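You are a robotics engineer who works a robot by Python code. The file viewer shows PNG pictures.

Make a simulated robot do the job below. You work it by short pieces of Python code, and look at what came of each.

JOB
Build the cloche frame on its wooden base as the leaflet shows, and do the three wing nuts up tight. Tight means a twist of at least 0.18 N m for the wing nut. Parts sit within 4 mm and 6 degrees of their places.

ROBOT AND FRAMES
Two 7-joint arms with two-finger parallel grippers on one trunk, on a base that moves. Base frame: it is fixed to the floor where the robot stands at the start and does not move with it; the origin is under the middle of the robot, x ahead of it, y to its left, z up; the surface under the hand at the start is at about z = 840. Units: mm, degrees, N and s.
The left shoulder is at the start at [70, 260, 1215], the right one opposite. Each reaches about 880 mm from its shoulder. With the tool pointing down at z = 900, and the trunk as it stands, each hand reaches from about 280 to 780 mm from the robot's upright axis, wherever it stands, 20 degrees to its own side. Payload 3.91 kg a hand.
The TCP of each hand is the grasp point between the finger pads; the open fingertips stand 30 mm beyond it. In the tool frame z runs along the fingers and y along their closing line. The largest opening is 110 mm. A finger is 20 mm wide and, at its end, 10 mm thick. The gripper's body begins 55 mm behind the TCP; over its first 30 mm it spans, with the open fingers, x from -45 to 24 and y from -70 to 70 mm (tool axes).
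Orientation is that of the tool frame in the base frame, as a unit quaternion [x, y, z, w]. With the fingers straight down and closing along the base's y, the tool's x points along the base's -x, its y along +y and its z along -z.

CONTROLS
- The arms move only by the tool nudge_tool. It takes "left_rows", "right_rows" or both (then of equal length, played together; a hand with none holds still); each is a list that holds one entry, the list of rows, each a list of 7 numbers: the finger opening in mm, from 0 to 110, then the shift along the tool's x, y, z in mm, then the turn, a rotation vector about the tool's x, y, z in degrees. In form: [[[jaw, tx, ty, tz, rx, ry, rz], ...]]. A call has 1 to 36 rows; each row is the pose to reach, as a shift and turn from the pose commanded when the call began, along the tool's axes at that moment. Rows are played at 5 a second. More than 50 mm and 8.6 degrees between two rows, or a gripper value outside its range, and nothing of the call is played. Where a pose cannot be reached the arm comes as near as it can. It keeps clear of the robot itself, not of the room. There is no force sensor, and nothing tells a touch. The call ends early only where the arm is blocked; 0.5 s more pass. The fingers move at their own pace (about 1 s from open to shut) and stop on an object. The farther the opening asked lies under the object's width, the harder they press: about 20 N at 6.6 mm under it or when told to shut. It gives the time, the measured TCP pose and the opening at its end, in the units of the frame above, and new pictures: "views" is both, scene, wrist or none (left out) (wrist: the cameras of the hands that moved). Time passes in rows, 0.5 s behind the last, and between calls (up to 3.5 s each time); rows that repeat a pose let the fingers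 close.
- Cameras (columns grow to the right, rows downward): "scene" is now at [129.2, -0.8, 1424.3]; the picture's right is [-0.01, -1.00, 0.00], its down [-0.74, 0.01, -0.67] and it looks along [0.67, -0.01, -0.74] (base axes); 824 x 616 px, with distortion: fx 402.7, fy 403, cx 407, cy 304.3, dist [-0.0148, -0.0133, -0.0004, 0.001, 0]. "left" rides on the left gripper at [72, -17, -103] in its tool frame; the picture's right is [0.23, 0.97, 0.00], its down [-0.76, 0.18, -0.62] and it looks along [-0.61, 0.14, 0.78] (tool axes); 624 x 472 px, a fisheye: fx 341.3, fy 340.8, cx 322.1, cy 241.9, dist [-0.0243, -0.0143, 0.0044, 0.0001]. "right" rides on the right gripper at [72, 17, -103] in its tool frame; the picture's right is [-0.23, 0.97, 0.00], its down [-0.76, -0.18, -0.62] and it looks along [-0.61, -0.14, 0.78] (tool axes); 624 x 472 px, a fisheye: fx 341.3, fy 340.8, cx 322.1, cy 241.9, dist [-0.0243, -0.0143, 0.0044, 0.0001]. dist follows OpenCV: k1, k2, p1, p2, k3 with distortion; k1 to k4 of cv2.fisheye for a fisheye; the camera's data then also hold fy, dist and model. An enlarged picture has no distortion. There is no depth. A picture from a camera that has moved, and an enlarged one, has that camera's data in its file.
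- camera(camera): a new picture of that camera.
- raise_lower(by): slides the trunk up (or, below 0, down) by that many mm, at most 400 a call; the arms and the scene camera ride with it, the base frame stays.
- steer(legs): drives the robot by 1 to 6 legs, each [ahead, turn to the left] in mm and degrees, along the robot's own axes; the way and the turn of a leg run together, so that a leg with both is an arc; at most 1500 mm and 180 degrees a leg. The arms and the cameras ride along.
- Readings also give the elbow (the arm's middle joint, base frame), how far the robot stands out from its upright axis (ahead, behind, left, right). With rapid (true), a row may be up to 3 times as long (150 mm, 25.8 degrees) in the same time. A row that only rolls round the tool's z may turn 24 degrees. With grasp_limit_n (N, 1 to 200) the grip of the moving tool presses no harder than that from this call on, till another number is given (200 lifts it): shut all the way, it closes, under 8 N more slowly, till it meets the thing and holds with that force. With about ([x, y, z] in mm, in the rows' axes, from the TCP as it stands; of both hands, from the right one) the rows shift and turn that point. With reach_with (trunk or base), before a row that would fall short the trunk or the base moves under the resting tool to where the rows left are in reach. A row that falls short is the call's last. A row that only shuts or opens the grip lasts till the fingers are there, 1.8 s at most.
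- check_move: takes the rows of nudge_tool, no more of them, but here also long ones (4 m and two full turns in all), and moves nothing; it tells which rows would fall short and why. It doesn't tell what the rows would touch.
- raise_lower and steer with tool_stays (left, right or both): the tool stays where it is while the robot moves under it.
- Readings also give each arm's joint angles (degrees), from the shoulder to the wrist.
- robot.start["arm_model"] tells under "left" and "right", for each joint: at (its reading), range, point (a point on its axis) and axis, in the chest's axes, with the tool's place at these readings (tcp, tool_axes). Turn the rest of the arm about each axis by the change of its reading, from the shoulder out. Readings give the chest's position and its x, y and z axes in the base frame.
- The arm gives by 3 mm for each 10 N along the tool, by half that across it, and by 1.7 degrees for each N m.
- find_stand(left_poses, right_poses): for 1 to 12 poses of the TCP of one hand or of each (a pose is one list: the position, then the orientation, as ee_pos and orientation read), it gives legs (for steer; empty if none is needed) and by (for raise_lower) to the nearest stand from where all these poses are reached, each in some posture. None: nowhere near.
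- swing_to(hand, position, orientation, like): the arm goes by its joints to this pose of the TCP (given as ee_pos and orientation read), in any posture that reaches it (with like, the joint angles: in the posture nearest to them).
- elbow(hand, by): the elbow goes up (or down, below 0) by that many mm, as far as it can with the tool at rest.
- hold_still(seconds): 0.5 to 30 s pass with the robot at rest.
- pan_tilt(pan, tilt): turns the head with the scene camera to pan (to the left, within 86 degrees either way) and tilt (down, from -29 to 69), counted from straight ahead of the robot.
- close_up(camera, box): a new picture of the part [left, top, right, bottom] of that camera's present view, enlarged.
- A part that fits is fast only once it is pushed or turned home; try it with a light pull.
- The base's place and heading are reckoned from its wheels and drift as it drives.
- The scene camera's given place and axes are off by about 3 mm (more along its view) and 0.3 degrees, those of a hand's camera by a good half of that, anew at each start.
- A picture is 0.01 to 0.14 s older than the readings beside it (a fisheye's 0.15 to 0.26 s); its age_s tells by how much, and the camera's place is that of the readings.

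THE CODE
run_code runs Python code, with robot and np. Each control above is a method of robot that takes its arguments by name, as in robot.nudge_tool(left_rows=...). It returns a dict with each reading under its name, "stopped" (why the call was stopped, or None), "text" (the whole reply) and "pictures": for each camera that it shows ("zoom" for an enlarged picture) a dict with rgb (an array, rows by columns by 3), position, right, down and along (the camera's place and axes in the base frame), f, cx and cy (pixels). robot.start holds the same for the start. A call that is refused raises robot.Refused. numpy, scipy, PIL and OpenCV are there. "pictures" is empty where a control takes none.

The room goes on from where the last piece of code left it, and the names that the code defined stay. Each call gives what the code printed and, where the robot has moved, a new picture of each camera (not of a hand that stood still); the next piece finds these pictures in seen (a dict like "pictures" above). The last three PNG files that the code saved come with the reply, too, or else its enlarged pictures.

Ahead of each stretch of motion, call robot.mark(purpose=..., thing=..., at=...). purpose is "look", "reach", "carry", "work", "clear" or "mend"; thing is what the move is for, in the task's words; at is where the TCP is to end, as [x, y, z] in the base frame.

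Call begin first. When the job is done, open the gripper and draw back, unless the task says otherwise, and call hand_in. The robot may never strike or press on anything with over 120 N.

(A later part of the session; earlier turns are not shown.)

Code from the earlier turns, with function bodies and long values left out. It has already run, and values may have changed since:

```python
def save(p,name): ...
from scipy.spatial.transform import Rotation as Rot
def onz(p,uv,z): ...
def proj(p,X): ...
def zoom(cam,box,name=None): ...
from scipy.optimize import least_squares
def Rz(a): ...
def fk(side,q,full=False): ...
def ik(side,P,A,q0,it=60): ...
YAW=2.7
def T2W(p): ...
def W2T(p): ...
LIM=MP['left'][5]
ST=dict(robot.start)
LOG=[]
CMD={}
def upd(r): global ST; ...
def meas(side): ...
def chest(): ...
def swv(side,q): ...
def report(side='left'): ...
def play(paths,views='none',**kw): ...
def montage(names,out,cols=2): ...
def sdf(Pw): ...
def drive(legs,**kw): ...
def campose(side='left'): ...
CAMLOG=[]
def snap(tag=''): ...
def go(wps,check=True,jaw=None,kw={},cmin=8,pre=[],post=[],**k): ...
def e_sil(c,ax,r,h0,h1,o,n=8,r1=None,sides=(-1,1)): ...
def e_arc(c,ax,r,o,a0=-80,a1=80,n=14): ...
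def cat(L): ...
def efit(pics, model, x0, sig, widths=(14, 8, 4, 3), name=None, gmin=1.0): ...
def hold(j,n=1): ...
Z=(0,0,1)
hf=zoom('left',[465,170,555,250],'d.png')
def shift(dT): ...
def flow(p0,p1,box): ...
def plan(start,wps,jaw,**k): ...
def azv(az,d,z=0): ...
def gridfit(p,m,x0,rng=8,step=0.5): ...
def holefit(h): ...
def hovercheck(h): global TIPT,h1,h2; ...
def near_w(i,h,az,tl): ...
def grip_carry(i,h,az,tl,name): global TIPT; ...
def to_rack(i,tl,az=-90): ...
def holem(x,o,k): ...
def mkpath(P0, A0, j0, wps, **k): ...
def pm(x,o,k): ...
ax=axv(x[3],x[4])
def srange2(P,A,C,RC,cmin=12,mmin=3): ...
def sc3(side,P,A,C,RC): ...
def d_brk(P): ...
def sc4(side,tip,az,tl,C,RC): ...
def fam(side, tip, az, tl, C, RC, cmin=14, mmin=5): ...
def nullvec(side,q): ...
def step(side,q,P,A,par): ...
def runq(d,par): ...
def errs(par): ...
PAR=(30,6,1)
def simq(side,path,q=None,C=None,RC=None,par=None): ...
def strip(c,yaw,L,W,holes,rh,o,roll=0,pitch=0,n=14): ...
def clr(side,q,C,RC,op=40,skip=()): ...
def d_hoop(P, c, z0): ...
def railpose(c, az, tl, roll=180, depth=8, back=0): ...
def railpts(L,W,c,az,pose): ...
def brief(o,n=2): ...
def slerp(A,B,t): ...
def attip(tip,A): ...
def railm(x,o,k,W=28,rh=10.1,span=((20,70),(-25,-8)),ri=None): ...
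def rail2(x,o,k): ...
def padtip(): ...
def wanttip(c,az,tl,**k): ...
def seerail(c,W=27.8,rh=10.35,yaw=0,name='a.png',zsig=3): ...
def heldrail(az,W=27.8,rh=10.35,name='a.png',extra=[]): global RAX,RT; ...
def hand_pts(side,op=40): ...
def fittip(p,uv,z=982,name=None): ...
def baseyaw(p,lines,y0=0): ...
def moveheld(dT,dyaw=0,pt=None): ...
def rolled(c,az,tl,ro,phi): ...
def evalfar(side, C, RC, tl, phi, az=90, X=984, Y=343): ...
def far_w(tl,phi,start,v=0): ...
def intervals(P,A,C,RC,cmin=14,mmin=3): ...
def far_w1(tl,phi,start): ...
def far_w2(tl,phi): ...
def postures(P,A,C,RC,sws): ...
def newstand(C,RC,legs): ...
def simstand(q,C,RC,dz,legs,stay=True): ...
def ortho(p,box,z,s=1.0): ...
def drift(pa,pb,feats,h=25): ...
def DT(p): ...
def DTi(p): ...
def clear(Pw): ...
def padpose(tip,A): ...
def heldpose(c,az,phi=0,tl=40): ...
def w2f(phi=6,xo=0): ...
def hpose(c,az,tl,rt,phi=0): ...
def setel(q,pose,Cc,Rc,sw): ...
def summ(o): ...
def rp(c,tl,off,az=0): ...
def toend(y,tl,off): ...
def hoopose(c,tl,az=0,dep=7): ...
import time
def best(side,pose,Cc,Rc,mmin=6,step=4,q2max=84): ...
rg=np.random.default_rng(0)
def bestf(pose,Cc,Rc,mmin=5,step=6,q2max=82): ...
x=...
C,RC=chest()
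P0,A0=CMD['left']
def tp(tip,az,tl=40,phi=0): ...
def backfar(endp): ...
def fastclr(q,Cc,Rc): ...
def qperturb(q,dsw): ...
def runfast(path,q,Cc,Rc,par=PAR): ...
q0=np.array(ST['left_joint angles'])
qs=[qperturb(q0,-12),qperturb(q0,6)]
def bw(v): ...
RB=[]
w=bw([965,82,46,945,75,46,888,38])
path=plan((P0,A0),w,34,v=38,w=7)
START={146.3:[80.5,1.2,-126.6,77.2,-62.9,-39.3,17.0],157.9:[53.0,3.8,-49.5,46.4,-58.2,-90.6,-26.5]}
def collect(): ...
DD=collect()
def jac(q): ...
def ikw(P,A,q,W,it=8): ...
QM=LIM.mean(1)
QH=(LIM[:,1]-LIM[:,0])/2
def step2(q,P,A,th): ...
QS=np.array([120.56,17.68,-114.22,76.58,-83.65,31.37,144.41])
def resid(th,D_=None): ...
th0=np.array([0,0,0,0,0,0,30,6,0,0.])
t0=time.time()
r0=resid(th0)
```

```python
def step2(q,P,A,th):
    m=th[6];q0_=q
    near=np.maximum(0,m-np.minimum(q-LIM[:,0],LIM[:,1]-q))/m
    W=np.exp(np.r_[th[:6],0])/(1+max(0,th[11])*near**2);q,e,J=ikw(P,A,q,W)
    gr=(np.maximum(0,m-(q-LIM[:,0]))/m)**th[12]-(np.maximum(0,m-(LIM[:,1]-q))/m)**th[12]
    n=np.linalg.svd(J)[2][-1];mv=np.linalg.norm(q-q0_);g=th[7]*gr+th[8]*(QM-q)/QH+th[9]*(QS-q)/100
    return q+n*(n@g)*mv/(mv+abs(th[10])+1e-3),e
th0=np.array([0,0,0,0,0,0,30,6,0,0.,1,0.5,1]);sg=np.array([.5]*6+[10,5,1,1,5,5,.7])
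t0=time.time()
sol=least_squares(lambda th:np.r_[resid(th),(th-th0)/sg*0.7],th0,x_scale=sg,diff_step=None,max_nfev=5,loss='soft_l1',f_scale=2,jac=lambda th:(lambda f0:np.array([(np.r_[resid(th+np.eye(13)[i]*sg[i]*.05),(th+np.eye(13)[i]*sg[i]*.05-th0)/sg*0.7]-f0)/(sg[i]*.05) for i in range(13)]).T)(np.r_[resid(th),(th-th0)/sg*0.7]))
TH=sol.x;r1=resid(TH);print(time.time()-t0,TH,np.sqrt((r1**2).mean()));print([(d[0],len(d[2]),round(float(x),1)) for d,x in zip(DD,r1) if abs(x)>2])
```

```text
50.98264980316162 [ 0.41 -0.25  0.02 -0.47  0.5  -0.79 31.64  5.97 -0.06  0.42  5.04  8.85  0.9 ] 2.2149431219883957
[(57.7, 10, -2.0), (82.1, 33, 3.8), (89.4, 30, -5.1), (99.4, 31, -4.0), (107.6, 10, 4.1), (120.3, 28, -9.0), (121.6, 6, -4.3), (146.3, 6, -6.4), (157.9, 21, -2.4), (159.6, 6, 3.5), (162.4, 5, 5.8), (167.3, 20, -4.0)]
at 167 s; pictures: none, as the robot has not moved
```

```python
if '_step1' not in globals():_step1=step
def step(side,q,P,A,par):
    if isinstance(par,str):
        q,e=step2(q,P,A,TH);return ik(side,P,A,q)
    return _step1(side,q,P,A,par)
C,RC=chest();tl=36;off=13
def ride(q,Cc,Rc,leg):
    C2,R2_=newstand(Cc,Rc,leg);P,A=fk('left',q);m=min((clr('left',q,*newstand(Cc,Rc,[leg[0]*f,leg[1]*f]),28) for f in(.33,.66,1)),key=lambda x:x[0]);return C2,R2_,(R2_@P+C2,R2_@A),m
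def up(ps,dz):return ps[0]+[0,0,dz],ps[1]
def carryS(y):return [(*rp([858,30,990],tl,off),0),(*rp([872,140,997],tl,off),0)]+([(*rp([876,y-40,997],tl,off),0)] if y>200 else [])+[(*rp([879,y,992],tl,off),0)]
def backS(y,endp):return [(*up(rp([879,y,929],tl,off),78),34)]+([(*rp([865,y-60,1007],tl,off),34)] if y>200 else [])+[(*rp([855,110,1003],tl,off),90),(*rp([825,-120,935],tl,off),90),(*endp,90)]
pk1=rp([808,-190,863],tl,off);pk2=rp([808,-206,863],tl,off);mid=CMD['left'];q0=np.array(ST['left_joint angles'])
for sw in(15,35,55):
 for turn in(9,):
  for par in(PAR,'th'):
    HELD=None;IGN=set();q=qperturb(q0,sw-swv('left',q0));out=['Ez%d'%(RC@fk('left',q,True)[2][3]+C)[2]]
    o=simq('left',plan(mid,[(*up(pk1,35),33),(*pk1,33),(*up(pk1,60),33)],33),q,C,RC,par);out.append(summ(o));HELD=railpts(240,28,[808,-190,863],0,pk1)
    C2,R2_,ps,m=ride(o[-1][0],C,RC,[0,turn]);out.append(str(m));IGN={'FL'}
    HELD=None;o=simq('left',plan(ps,carryS(503)+[(*rp([879,503,929],tl,off),0)],0),o[-1][0],C2,R2_,par);out.append(summ(o))
    o=simq('left',plan(rp([879,503,929],tl,off),backS(503,up(pk2,35))+[(*pk2,90)],34),o[-1][0],C2,R2_,par);out.append(summ(o))
    o=simq('left',plan(pk2,[(*up(pk2,45),0)]+carryS(183)+[(*rp([878,183,929],tl,off),0)],0),o[-1][0],C2,R2_,par);out.append(summ(o))
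    print(sw,turn,par,' | '.join(out))
HELD=None;IGN=set()
```

```text
15 9 (30, 6, 1) Ez1250 | 29body/hoop0 e0 mar7 dq5 sw4 q2=4 | (56.3, 'elb', 'leaf') | 15body/postN e0 mar17 dq6 sw34 q2=75 | 14body/hoop0 e0 mar6 dq10 sw21 q2=77 | 14body/hoop0 e0 mar7 dq9 sw16 q2=47
15 9 th Ez1250 | 29body/hoop0 e0 mar7 dq5 sw7 q2=4 | (58.1, 'body', 'hoop0') | 15body/postN e0 mar17 dq6 sw36 q2=75 | 14body/hoop0 e0 mar6 dq10 sw19 q2=77 | 14body/hoop0 e0 mar7 dq9 sw31 q2=44
35 9 (30, 6, 1) Ez1269 | 29body/hoop0 e0 mar6 dq5 sw19 q2=2 | (57.7, 'elb', 'shelf') | 15body/postN e0 mar19 dq6 sw42 q2=74 | 14body/hoop0 e0 mar3 dq11 sw40 q2=76 | 14body/hoop0 e0 mar5 dq10 sw28 q2=45
35 9 th Ez1269 | 29body/hoop0 e0 mar6 dq5 sw22 q2=1 | (57.7, 'elb', 'shelf') | 15body/postN e0 mar20 dq7 sw44 q2=74 | 14body/hoop0 e0 mar5 dq10 sw29 q2=75 | 14body/hoop0 e0 mar6 dq10 sw36 q2=42
55 9 (30, 6, 1) Ez1288 | 29body/hoop0 e0 mar8 dq5 sw36 q2=-1 | (58.1, 'body', 'hoop0') | 15body/postN e0 mar21 dq7 sw45 q2=73 | 14body/hoop0 e0 mar3 dq11 sw43 q2=75 | 14body/hoop0 e0 mar4 dq10 sw29 q2=45
55 9 th Ez1288 | 29body/hoop0 e0 mar8 dq5 sw38 q2=-2 | (58.1, 'body', 'hoop0') | 15body/postN e0 mar18 dq7 sw46 q2=73 | 14body/hoop0 e0 mar4 dq10 sw30 q2=75 | 14body/hoop0 e0 mar5 dq10 sw37 q2=42
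at 167 s; pictures: none, as the robot has not moved
```

```python
robot.mark(purpose='reach',thing='first short rail',at=pk1[0].round().tolist())
r=upd(robot.elbow(hand='left',by=55));report('left');print(ST['left_elbow']);START['next']=ST['left_joint angles']
r=go([(*up(pk1,48),34),(*up(pk1,18),34,.5)],v=30,w=6,blend=15);START[ST['t']]=START.pop('next')
p=snap('above s1')
def seeshort(cf,yaw=0,W=27.8,rh=10.35,zsig=1.5,name='a.png',back=85):
    p=CAMLOG[-1][-1];u=proj(p,T2W(cf));u2=proj(p,T2W(np.array(cf)-azv(yaw,back)));m_=(u+u2)/2;h_=abs(u[1]-u2[1])/2+35
    ra=zoom('left',[m_[0]-h_,max(0,m_[1]-h_),m_[0]+h_,m_[1]+h_]);rb=zoom('left',[u[0]-40,max(0,u[1]-40),u[0]+40,u[1]+40])
    m=lambda x,o,k:railm(np.r_[x[:4],0],o,k,W,rh,span=((-back,-45),(-40,10)));x0=gridfit(rb,lambda x,o,k:e_arc(x[:3],Z,rh,o,-180,170,30),T2W(cf),7,.33)
    x=efit([ra,rb],m,[*x0,YAW+yaw],[3,3,zsig,1],widths=(6,4,3),name='f%d.png');montage(['f0.png','f1.png'],name);print('far hole',W2T(x[:3]),'yaw',x[3]-YAW);return W2T(x[:3]),x[3]-YAW
cf,yw=seeshort([913,-190,865.5]);cm=cf-azv(yw,105-off)-[0,0,2.5];print('want',wanttip(cm,yw,tl),'have',padtip())
```

```text
t 168.6 left tipT [887.78 -90.25 944.4 ] err [-0.26 -0.27 -0.64] [0.16, -0.01, -0.18] open 33.8 q [66.7, -1.0, -81.9, 33.8, -77.1, -57.5, 3.9] sw 24 clr (62.3, 'fore', 'lamp') cz 1404.6 stopped None
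[664.9, 47.4, 1262.9]
11 rows; sim end [ 63.   2. -98.  56. -53. -52. -22.] sw13 min (29.1, 'body', 'hoop0') every row is in reach
t 171.2 left tipT [ 826.18 -191.18  879.67] err [-0.37 -1.2   0.75] [-0.08, -0.15, 0.16] open 33.8 q [62.9, 1.6, -99.4, 55.4, -53.3, -51.3, -20.9] sw 14 clr (28.9, 'body', 'hoop0') cz 1404.5 stopped None
cam-cmd [0.25 0.45 2.08] [-0.02 -0.2   0.11] cam-meas [0.61 1.65 1.33] [ 0.06 -0.05 -0.05]
  fit n 108 med 0.24 inl 0.94 sd [0.11 0.02 0.16 0.04]
far hole [ 913.73 -186.71  866.86] yaw 0.1292028109715413
want [ 827.22 -186.91  862.23] have [ 825.47 -190.63  881.52]
at 171 s; pictures: scene, left, f0.png, f1.png, a.png
```

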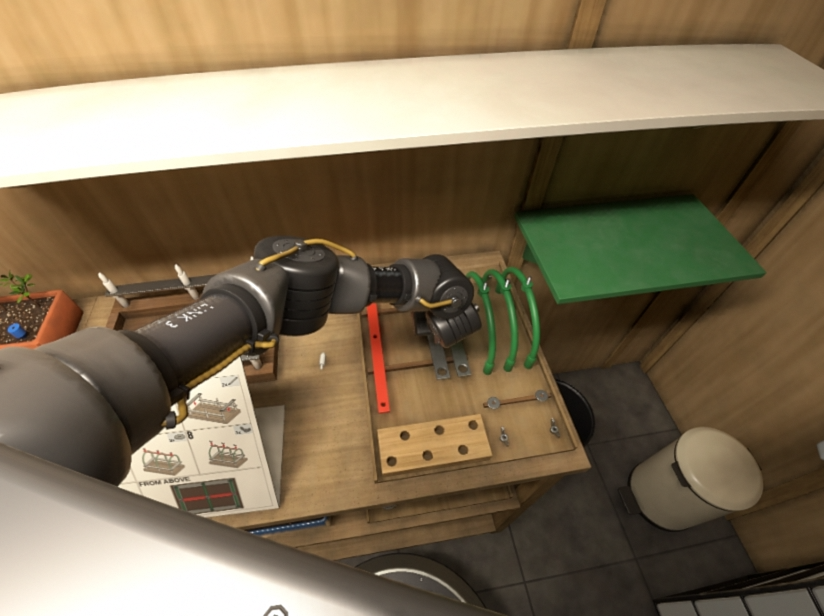

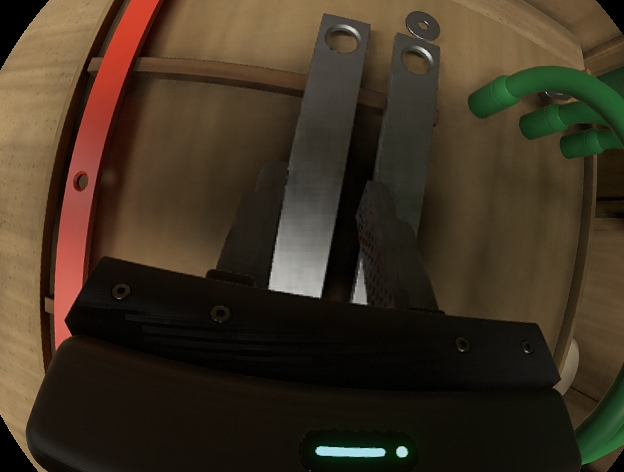

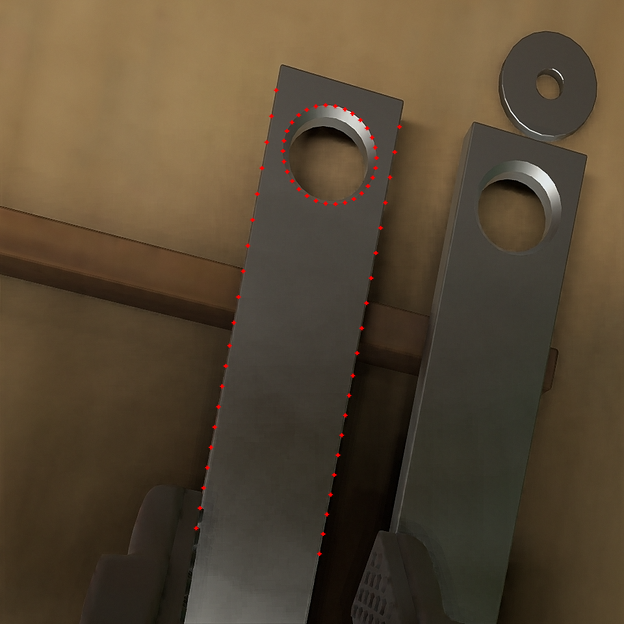

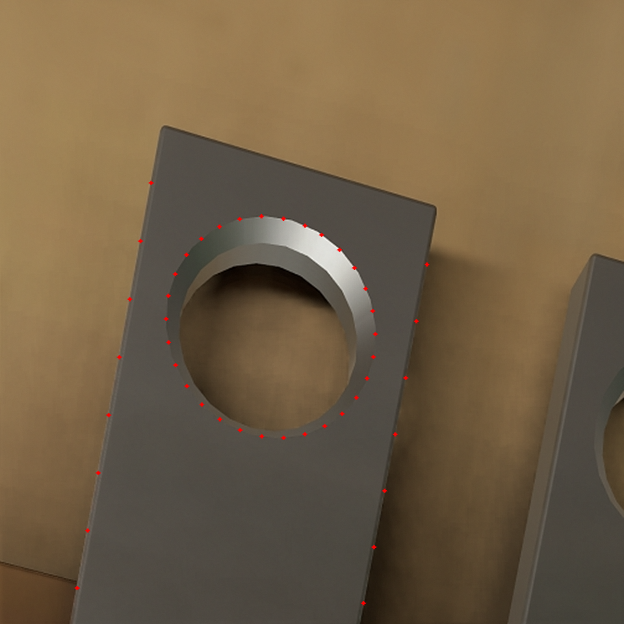

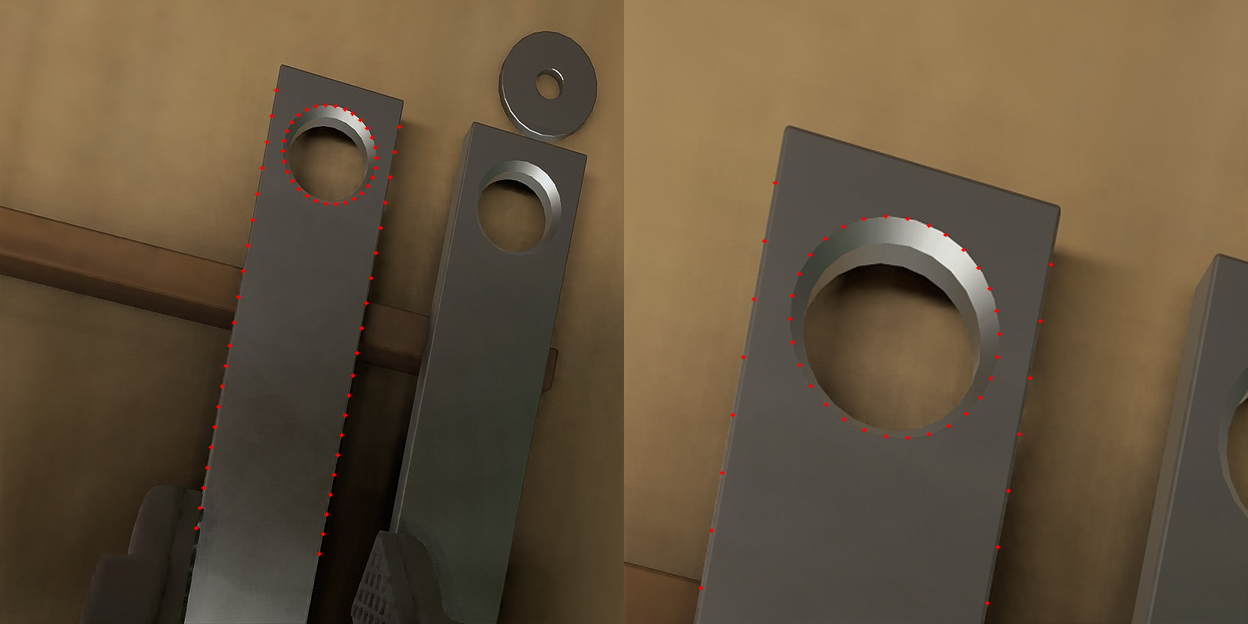

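```python
d=wanttip(cm,yw,tl)-padtip();print(d)
r=go([(*shift([d[0],d[1],-5]),34,.5),(*shift(d),34)],v=8,blend=3)
p=snap('astride s1');cf,yw=seeshort(cf,yw);cm=cf-azv(yw,105-off)-[0,0,2.5];print('want',wanttip(cm,yw,tl),'have',padtip())
```

```text
[  1.75   3.72 -19.28]
6 rows; sim end [  61.    1. -101.   53.  -49.  -50.  -24.] sw15 min (30.6, 'body', 'hoop0') every row is in reach
t 172.9 left tipT [ 828.05 -185.67  860.37] err [-0.26  0.6   0.74] [-0.08, -0.15, 0.16] open 33.8 q [61.6, 1.2, -101.5, 52.8, -49.2, -49.9, -23.1] sw 16 clr (33.4, 'body', 'hoop0') cz 1404.5 stopped None
cam-cmd [-0.96 -0.39  2.38] [-0.06 -0.21  0.06] cam-meas [-0.7  -0.98  1.64] [ 0.02 -0.07 -0.11]
  fit n 107 med 0.31 inl 0.93 sd [0.09 0.02 0.12 0.04]
far hole [ 912.05 -188.66  867.44] yaw -0.049996763081534557
want [ 825.54 -188.58  862.81] have [ 826.02 -187.78  862.54]
at 173 s; pictures: scene, left, f0.png, f1.png, a.png
```

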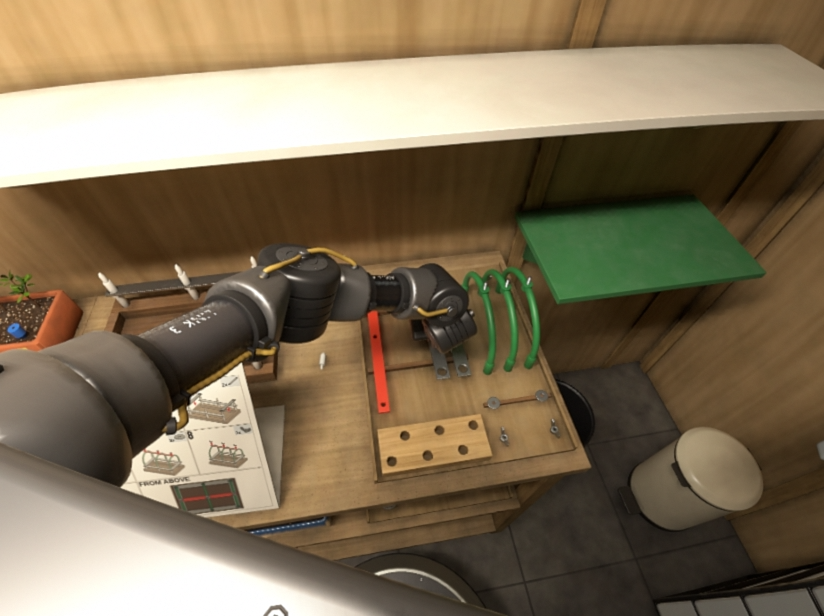

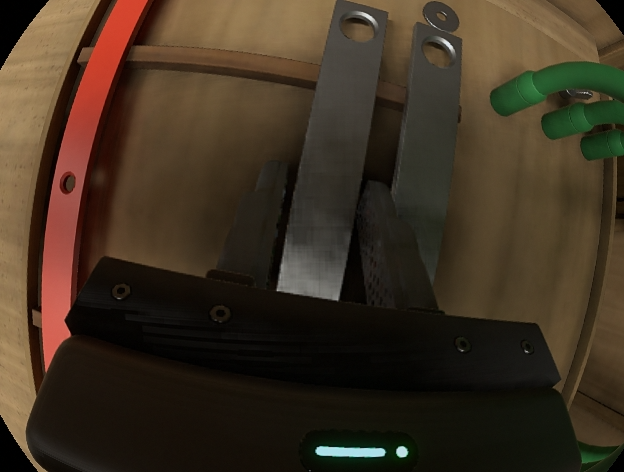

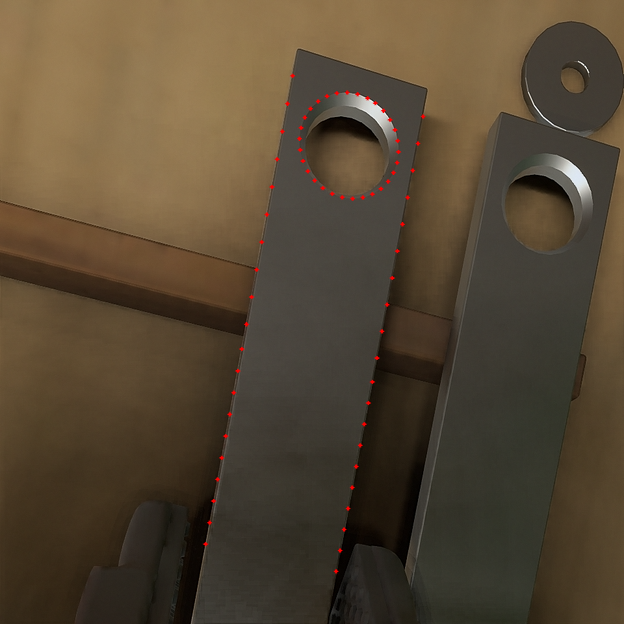

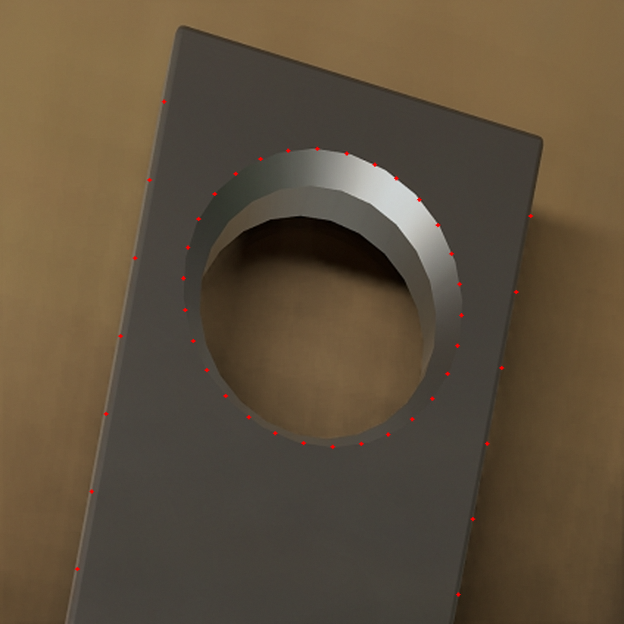

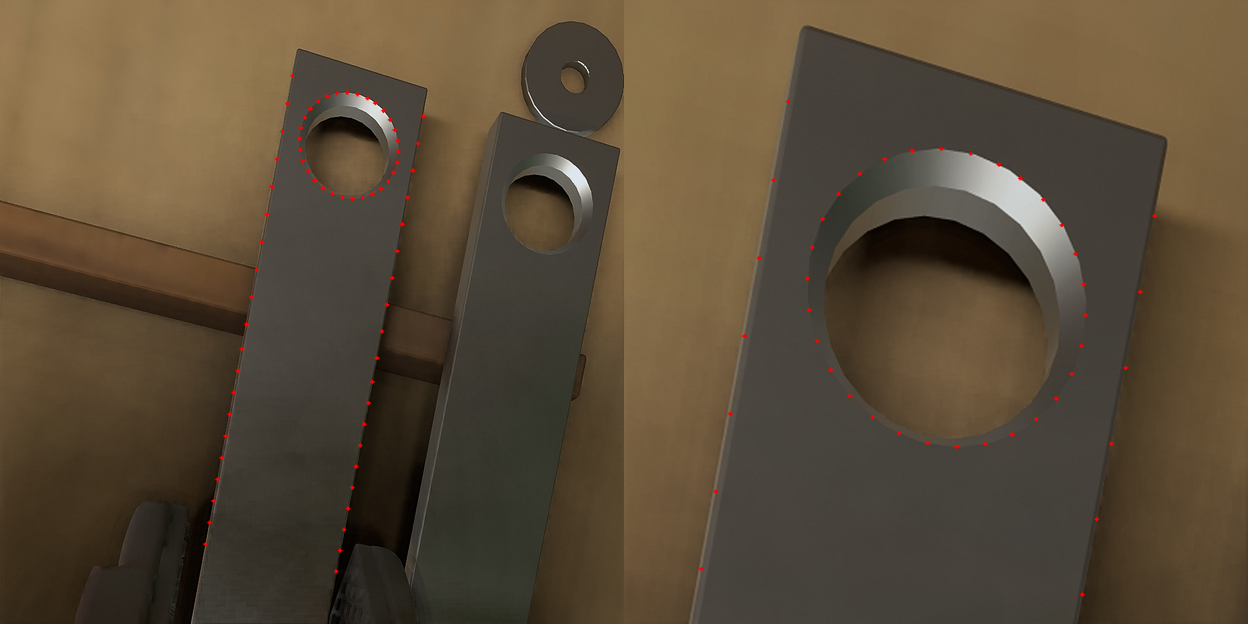

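```python
r=play({'left':hold(0)});p=snap('gripped s1');cf,yw=seeshort(cf+[0,.8,0],yw)
P,A=CAMLOG[-1][1:3];RTF=A.T@(T2W(cf)-P);RAX=A.T@Rz(yw+YAW);RT=RTF-105*RAX[:,0];print(RTF,RT)
HELD=railpts(240,28,cf-azv(yw,105)-[0,0,2.5],yw,(P,A));UF=proj(p,T2W(cf));ZREF=zoom('left',[UF[0]-40,0,UF[0]+40,80])
def shortpose(c,yaw):
    A=Rz(yaw+YAW)@RAX.T;return T2W(c)-A@RT,A
robot.mark(purpose='carry',thing='first short rail',at=shortpose([880,503,931],0)[0].round().tolist())
r=go([(*shift([0,0,25]),0,.7),(*shift([8,12,62]),0)],v=25)
REFS=robot.camera(camera='scene')['pictures']['scene']
C,RC=chest();print(ride(np.array(ST['left_joint angles']),C,RC,[0,9])[3])
r=drive([[0,9]]);p=snap('after turn');z2=zoom('left',[UF[0]-40,0,UF[0]+40,80]);save(ZREF,'f0.png');save(z2,'f1.png');montage(['f0.png','f1.png'],'a.png')
```

```text
t 173.5 left tipT [ 827.92 -186.08  860.2 ] err [-0.28  0.2   0.64] [-0.05, 0.11, 0.05] open 27.3 q [61.6, 1.2, -101.3, 52.6, -49.3, -49.6, -23.3] sw 16 clr (33.5, 'body', 'hoop0') cz 1404.5 stopped None
cam-cmd [-0.69 -0.65  1.26] [-0.04  0.05  0.21] cam-meas [-0.42 -0.84  0.62] [ 0.01 -0.06  0.15]
  fit n 108 med 0.28 inl 0.91 sd [0.09 0.02 0.12 0.04]
far hole [ 912.88 -187.38  866.99] yaw 0.19648950393192566
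[72.7   0.83 75.13] [-12.3    0.8   13.48]
6 rows; sim end [ 66.   6. -94.  64. -63. -54. -16.] sw11 min (33.7, 'body', 'hoop0') every row is in reach
t 175.2 left tipT [ 835.5  -173.91  922.8 ] err [-0.7   0.35  1.24] [-0.09, 0.11, 0.16] open 27.3 q [66.7, 6.0, -96.0, 64.6, -63.5, -52.6, -14.0] sw 13 clr (44.2, 'body', 'hoop0') cz 1404.1 stopped None
(55.1, 'elb', 'shelf')
t 176.9 left tipT [851.24 -72.05 922.35] err [-2.94 -3.68  0.74] [0.02, -0.07, 0.13] open 27.3 q [66.6, 5.9, -96.1, 64.4, -63.2, -52.5, -14.3] sw 13 clr (68.8, 'elb', 'shelf') cz 1404.4 stopped None
t 176.9 right tipT [ 454.49 -594.91 1126.6 ] err [-1.29 -2.95 -0.5 ] [0.09, -0.13, 0.06] open 110.1 q [128.6, 69.2, -137.7, 116.8, -74.5, 6.6, 133.0] sw 30 clr (291.2, 'w6', 'shelf') cz 1404.4 stopped None
None [194.0, -8.0, -12.3] [193.7, -11.5, 1404.4] [[0.9775, -0.2109, 0.0002], [0.2109, 0.9775, 0.001], [-0.0004, -0.0009, 1.0]]
cam-cmd [-1.43 -3.72  0.66] [ 0.02 -0.14  0.13] cam-meas [ 1.51 -0.04 -0.08] [-0.   -0.07  0.  ]
at 177 s; pictures: scene, right, left, f0.png, f1.png, a.png
```

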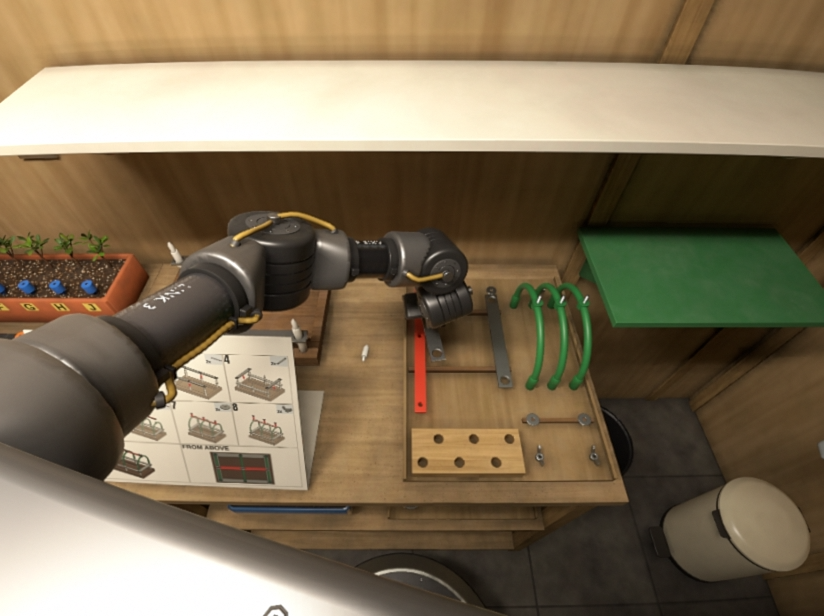

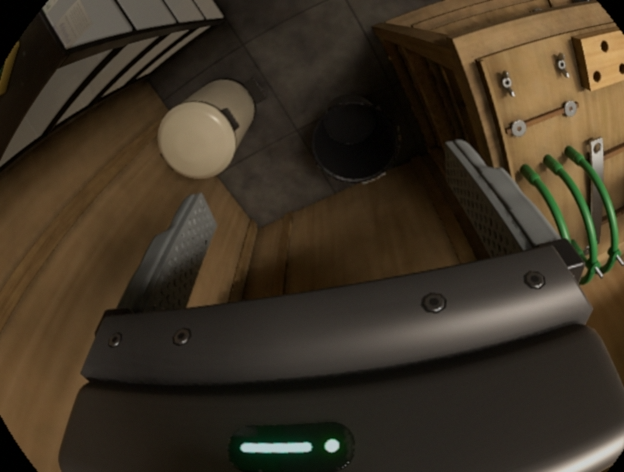

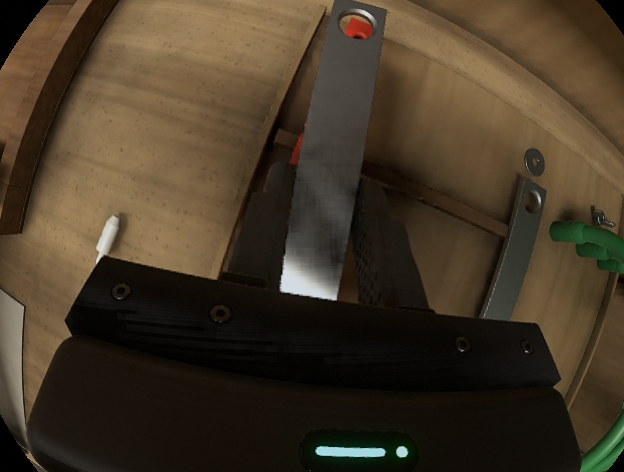

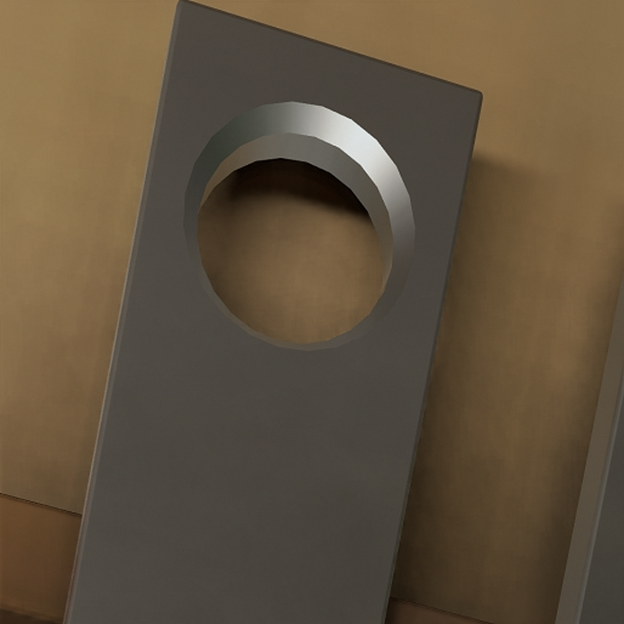

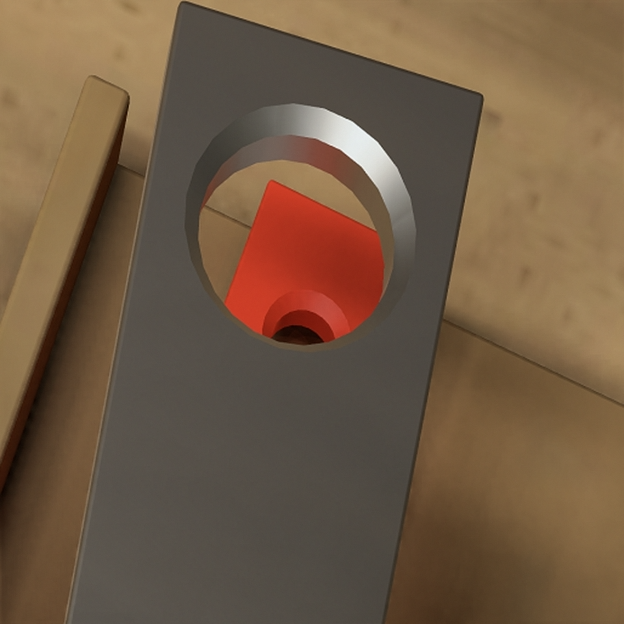

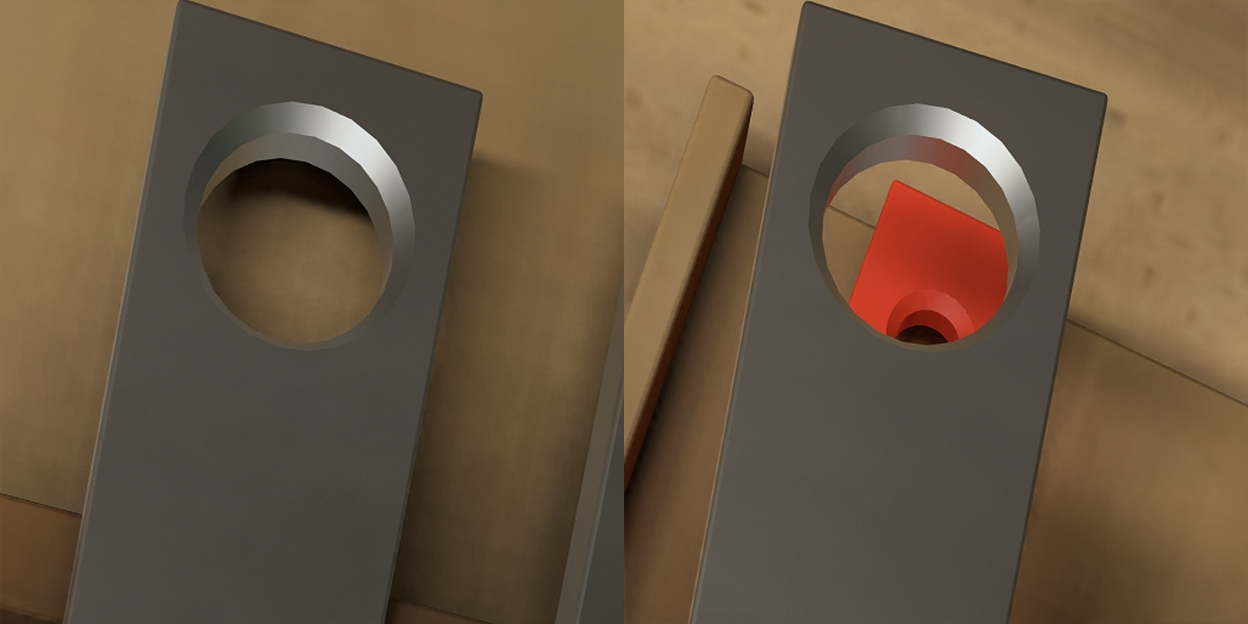

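```python
def resync2():
    P,A,p=campose();Pm,Am=meas('left');Pn=(P+Pm)/2;print('resync by',W2T(Pn-CMD['left'][0]));CMD['left']=(Pn,slerp(A,Am,.5))
resync2()
Snow=robot.camera(camera='scene')['pictures']['scene']
D=drift(REFS,Snow,[(780,58,845),(650,-64,862),(622,-277,855),(550,-385,855),(750,160,872),(560,-100,875)])
w=[(*shortpose([858,40,996],3),0),(*shortpose([872,150,1000],0),0),(*shortpose([877,420,999],-.3),0),(*shortpose([880,479,994],-.4),0)]
for par in(PAR,'th'):o=simq('left',plan(CMD['left'],w,0),par=par);brief(o)
r=go(w,v=36,cmin=3)
p=snap('s1 beside pins');zb=zoom('left',[100,0,520,300],'b.png');u=proj(p,T2W([985,503,982]));za=zoom('left',[u[0]-40,max(0,u[1]-40),u[0]+40,max(0,u[1]-40)+80],'a.png');print(u)
```

```text
resync by [-2.18 -3.7   0.7 ]
[780.    58.    -1.5   -1.5    0.98]
[650.   -64.    -1.    -1.5    0.99]
[ 622.   -277.     -1.5    -1.5     0.97]
[ 550.   -385.     -1.5    -1.5     0.94]
[750.   160.    -0.5   -1.     0.97]
[ 560.   -100.     -1.     -1.5     0.99]
    63elb/shelf 45elb/shelf 35fore/shelf 30fore/shelf 10held/postNR 35w5/lamp 14held/postNM 21held/postFM 34held/postNL 7held/postNL
    end [  72.   75. -105.   78.  -22.  -10.  -73.] sw31 maxerr 0.0 min margin 18 min (7.1, 'held', 'postNL')
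    63elb/shelf 45elb/shelf 35fore/shelf 30fore/shelf 10held/postNR 34w5/lamp 14held/postNM 21held/postFM 34held/postNL 7held/postNL
    end [  73.   75. -107.   79.  -22.  -10.  -73.] sw32 maxerr 0.0 min margin 18 min (7.1, 'held', 'postNL')
19 rows; sim end [  72.   75. -105.   78.  -22.  -10.  -73.] sw31 min (7.1, 'held', 'postNL') every row is in reach
t 181.1 left tipT [900.2  478.21 986.3 ] err [ 0.56 -1.55 -1.53] [0.06, 0.06, 0.22] open 27.3 q [67.4, 74.7, -99.2, 78.6, -24.2, -11.0, -74.2] sw 29 clr (7.9, 'held', 'postNL') cz 1405.2 stopped None
cam-cmd [ 0.73 -0.5  -0.62] [0.01 0.1  0.3 ] cam-meas [0.17 1.05 0.92] [-0.04  0.03  0.07]
[306.19  24.94]
at 181 s; pictures: scene, left, b.png, a.png
```

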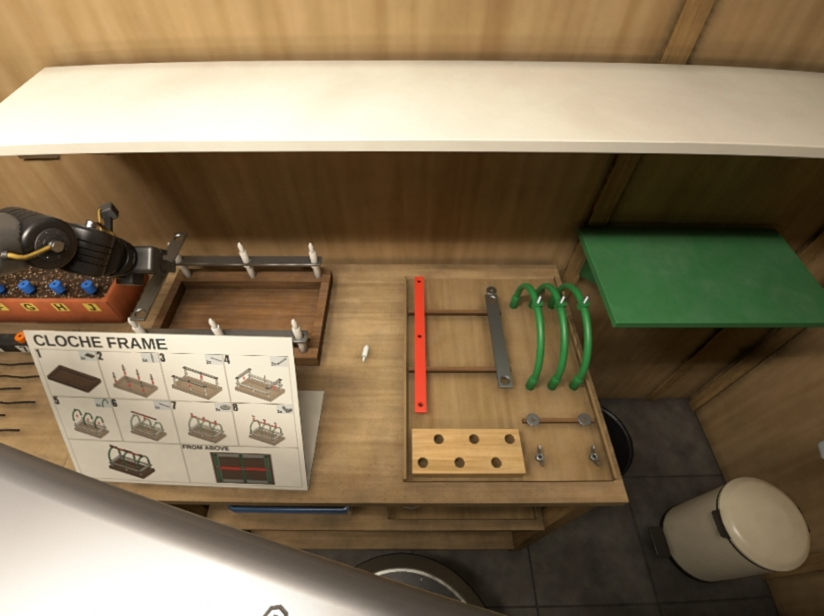

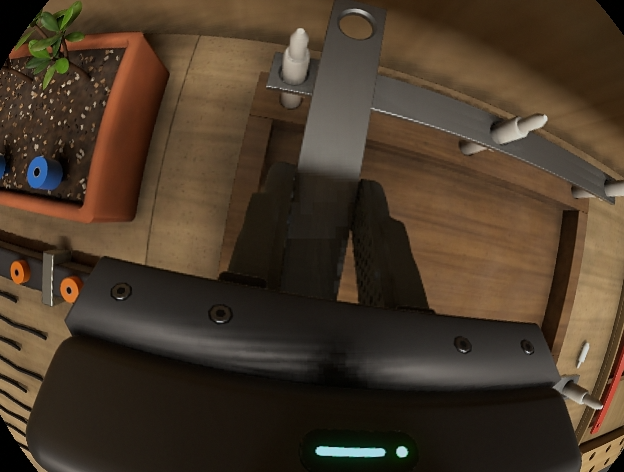

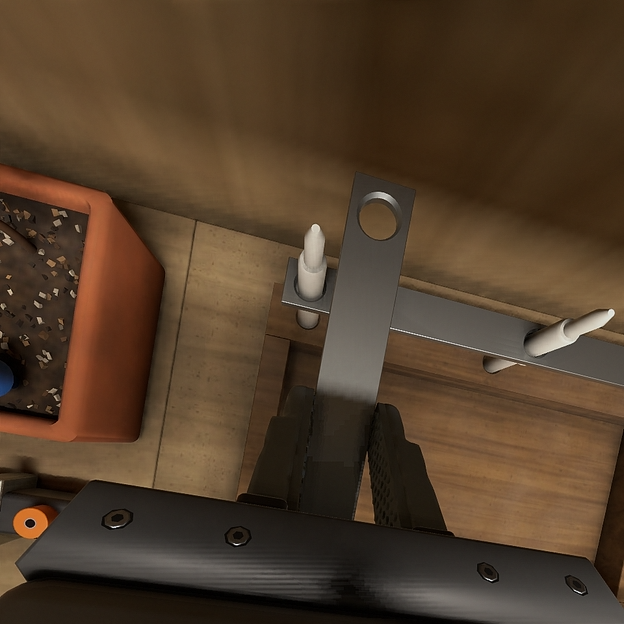

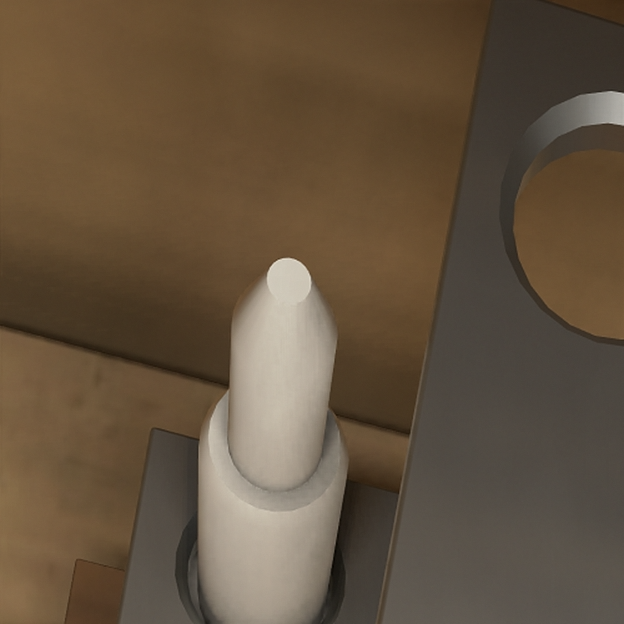

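```python
def postm(x,o,k):
    c=np.array(x[:3]);return cat([e_arc(c,Z,2,o,-180,160,14),e_sil(c,Z,5,-22,-11,o,6),e_arc(c-26*Z,Z,7,o,-75,75,10),e_sil(c,Z,8,-44,-30,o,6)])
def seepost(pic,uv,zs=1.5,name='a.png'):
    x=efit([pic],postm,onz(pic,uv,982),[3,3,zs],widths=(6,4,3),name=name);print('post',W2T(x));return W2T(x)
pf=seepost(za,[289,281])
P,A=CAMLOG[-1][1:3];hf=W2T(P+A@RTF);ax=W2T(A@RAX[:,0]);print('hole',hf,'yaw',np.degrees(np.arctan2(ax[1],ax[0])),'pitch',np.degrees(np.arcsin(ax[2])))
z2=zoom('left',[UF[0]-40,0,UF[0]+40,80]);print(flow(ZREF,z2) if False else '')
x=efit([z2],lambda x,o,k:e_arc(x[:3],Z,10.35,o,-180,170,30),T2W(hf),[2,2,2],widths=(6,4,3));print('hole now',W2T(x))
zm=zoom('left',[490,85,570,165],'c.png');pm=seepost(zm,proj(zm,T2W([982,343,982])),name='b.png') if False else None
zs=zoom('scene',[110,220,260,345],'b.png')
```

```text
Traceback (most recent call last):
  File "code144", line 5, in <module>
    pf=seepost(za,[289,281])
  File "code144", line 4, in seepost
    x=efit([pic],postm,onz(pic,uv,982),[3,3,zs],widths=(6,4,3),name=name);print('post',W2T(x));return W2T(x)
  File "code29", line 24, in efit
    X,T=model(x,np.array(p['position']),k);uv=proj(p,X).reshape(-1,2);t=proj(p,X+T*0.1).reshape(-1,2)-uv;t/=np.linalg.norm(t,axis=1)[:,None]+1e-9;n=np.c_[-t[:,1],t[:,0]]
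        ~~~~~^^^^^^^^^^^^^^^^^^^^^^^^^^^^^
  File "code144", line 2, in postm
    c=np.array(x[:3]);return cat([e_arc(c,Z,2,o,-180,160,14),e_sil(c,Z,5,-22,-11,o,6),e_arc(c-26*Z,Z,7,o,-75,75,10),e_sil(c,Z,8,-44,-30,o,6)])
                                                                                            ~^~~~~
ValueError: operands could not be broadcast together with shapes (3,) (78,)
at 181 s; pictures: none, as the robot has not moved
```

```python
print(type(Z),np.shape(Z),Z if np.size(Z)<4 else '')
Z=np.array([0,0,1.])
def postm(x,o,k):
    c=np.array(x[:3]);return cat([e_arc(c,Z,2,o,-180,160,14),e_sil(c,Z,5,-22,-11,o,6),e_arc(c-26*Z,Z,7,o,-75,75,10),e_sil(c,Z,8,-44,-30,o,6)])
pf=seepost(za,[289,281])
P,A=CAMLOG[-1][1:3];hf=W2T(P+A@RTF);ax=W2T(A@RAX[:,0]);print('hole',hf,'yaw',np.degrees(np.arctan2(ax[1],ax[0])),'pitch',np.degrees(np.arcsin(ax[2])))
z2=zoom('left',[UF[0]-40,0,UF[0]+40,80])
x=efit([z2],lambda x,o,k:e_arc(x[:3],Z,10.35,o,-180,170,30),T2W(hf),[2,2,2],widths=(6,4,3));print('hole now',W2T(x))
zm=zoom('left',[490,85,570,165],'c.png')
zs=zoom('scene',[110,220,260,345],'b.png')
```

```text
<class 'tuple'> (3,) (0, 0, 1)
  fit n 46 med 0.43 inl 0.98 sd [0.16 0.03 0.27]
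post [981.26 504.95 980.38]
hole [985.7  478.31 993.21] yaw -0.10399335717971787 pitch -0.0955519875870989
  fit n 30 med 0.22 inl 1.00 sd [0.13 0.02 0.18]
hole now [986.   478.09 992.52]
at 181 s; pictures: a.png, c.png, b.png
```

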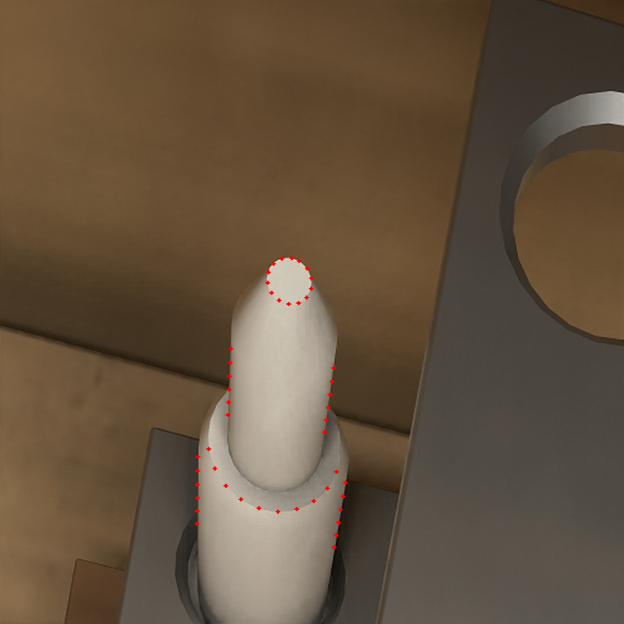

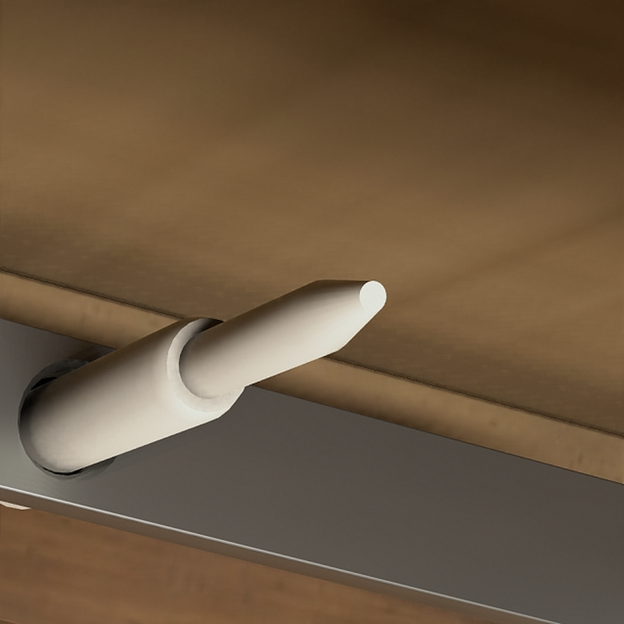

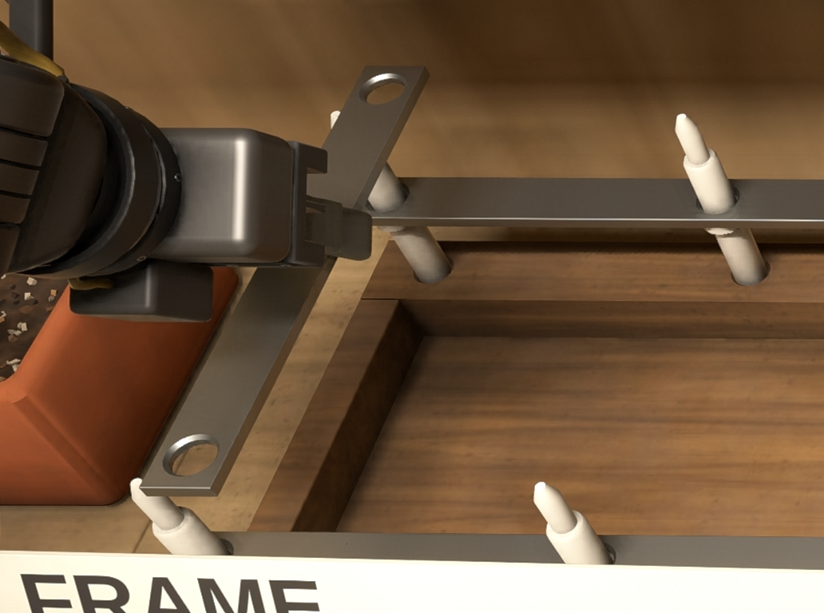

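```python
pm=seepost(zm,[373,295],name='a.png');v=pf-pm;print('far row yaw',np.degrees(np.arctan2(v[1],v[0]))-90)
def sfit(uv,z,r,pic=None):
    pic=pic or zs;x=efit([pic],lambda x,o,k:e_arc(x[:3],Z,r,o,-180,170,24),onz(pic,uv,z),[2,2,.01],widths=(4,3,2));return W2T(x)
for dz in(0,-3):
    nl=W2T(onz(zs,[136,483],982+dz));fl=W2T(onz(zs,[334,115],982+dz));nm=W2T(onz(zs,[540,486],982+dz));fm=W2T(onz(zs,[681,118],982+dz));hn=sfit([190,455],994.5+dz,10.35);hf_=sfit([383,88],994.5+dz,10.35)
    yv=lambda a,b:np.degrees(np.arctan2((b-a)[1],(b-a)[0]))
    print(nl,fl,nm,fm,hn,hf_,'yaw posts',yv(nl,fl),yv(nm,fm),'rail',yv(hn,hf_),'d',nl-hn,fl-hf_)
```

```text
fit n 45 med 0.20 inl 0.98 sd [0.18 0.25 0.28]
post [980.8  344.72 980.61]
far row yaw -0.16263951164560808
  fit n 24 med 0.20 inl 0.96 sd [0.1  0.1  0.01]
  fit n 23 med 0.24 inl 0.96 sd [0.14 0.13 0.01]
[769.98 511.02 982.  ] [980.83 510.71 982.  ] [769.09 350.01 982.  ] [979.42 349.13 982.  ] [774.84 484.67 994.5 ] [985.41 484.14 994.5 ] yaw posts -0.08391945879728176 -0.23841732457926718 rail -0.1461871211662109 d [ -4.86  26.34 -12.5 ] [ -4.57  26.57 -12.5 ]
  fit n 24 med 0.22 inl 1.00 sd [0.11 0.11 0.01]
  fit n 23 med 0.21 inl 1.00 sd [0.14 0.13 0.01]
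[772.15 513.61 979.  ] [984.01 513.3  979.  ] [771.26 351.83 979.  ] [982.59 350.95 979.  ] [777.06 487.22 991.5 ] [988.7  486.69 991.5 ] yaw posts -0.08391945879730901 -0.23841732457924442 rail -0.14300467968434422 d [ -4.92  26.39 -12.5 ] [ -4.69  26.61 -12.5 ]
at 181 s; pictures: a.png
```

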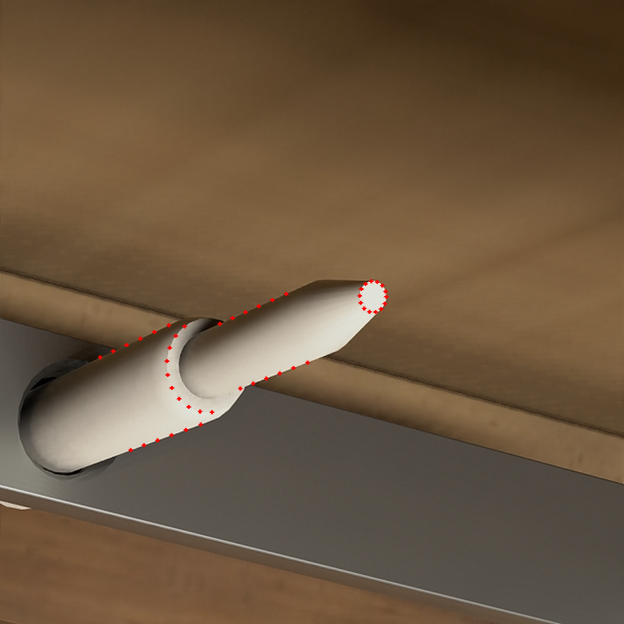

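```python
DR=dict(a=0.3,c=np.array([880,343,0.]),d=np.array([-2.2,1.5,0]))
r=go([(*shift([-4.7,26.3,-1]),0),(*shift([-4.7,26.3,-30.5]),0,.7)],v=12,blend=4,cmin=-20)
p=snap('s1 on pins');P,A=CAMLOG[-1][1:3];z2=zoom('left',[UF[0]-40,0,UF[0]+40,80],'a.png');zs=zoom('scene',[110,220,260,345],'b.png');print(W2T(P+A@RTF))
```

```text
8 rows; sim end [  63.   73. -101.   72.  -18.   -6.  -76.] sw34 min (0.0, 'held', 'postFL') every row is in reach
t 183.0 left tipT [895.15 507.03 957.6 ] err [0.21 1.02 0.27] [0.16, 0.07, -0.1] open 27.3 q [66.0, 73.5, -104.7, 72.3, -17.5, -5.4, -74.9] sw 35 clr (0.0, 'held', 'postFL') cz 1403.1 stopped None
cam-cmd [0.66 0.68 0.56] [ 0.08  0.23 -0.23] cam-meas [ 0.45 -0.34  0.29] [-0.08  0.17 -0.12]
[980.88 504.87 963.64]
at 183 s; pictures: scene, left, a.png, b.png
```

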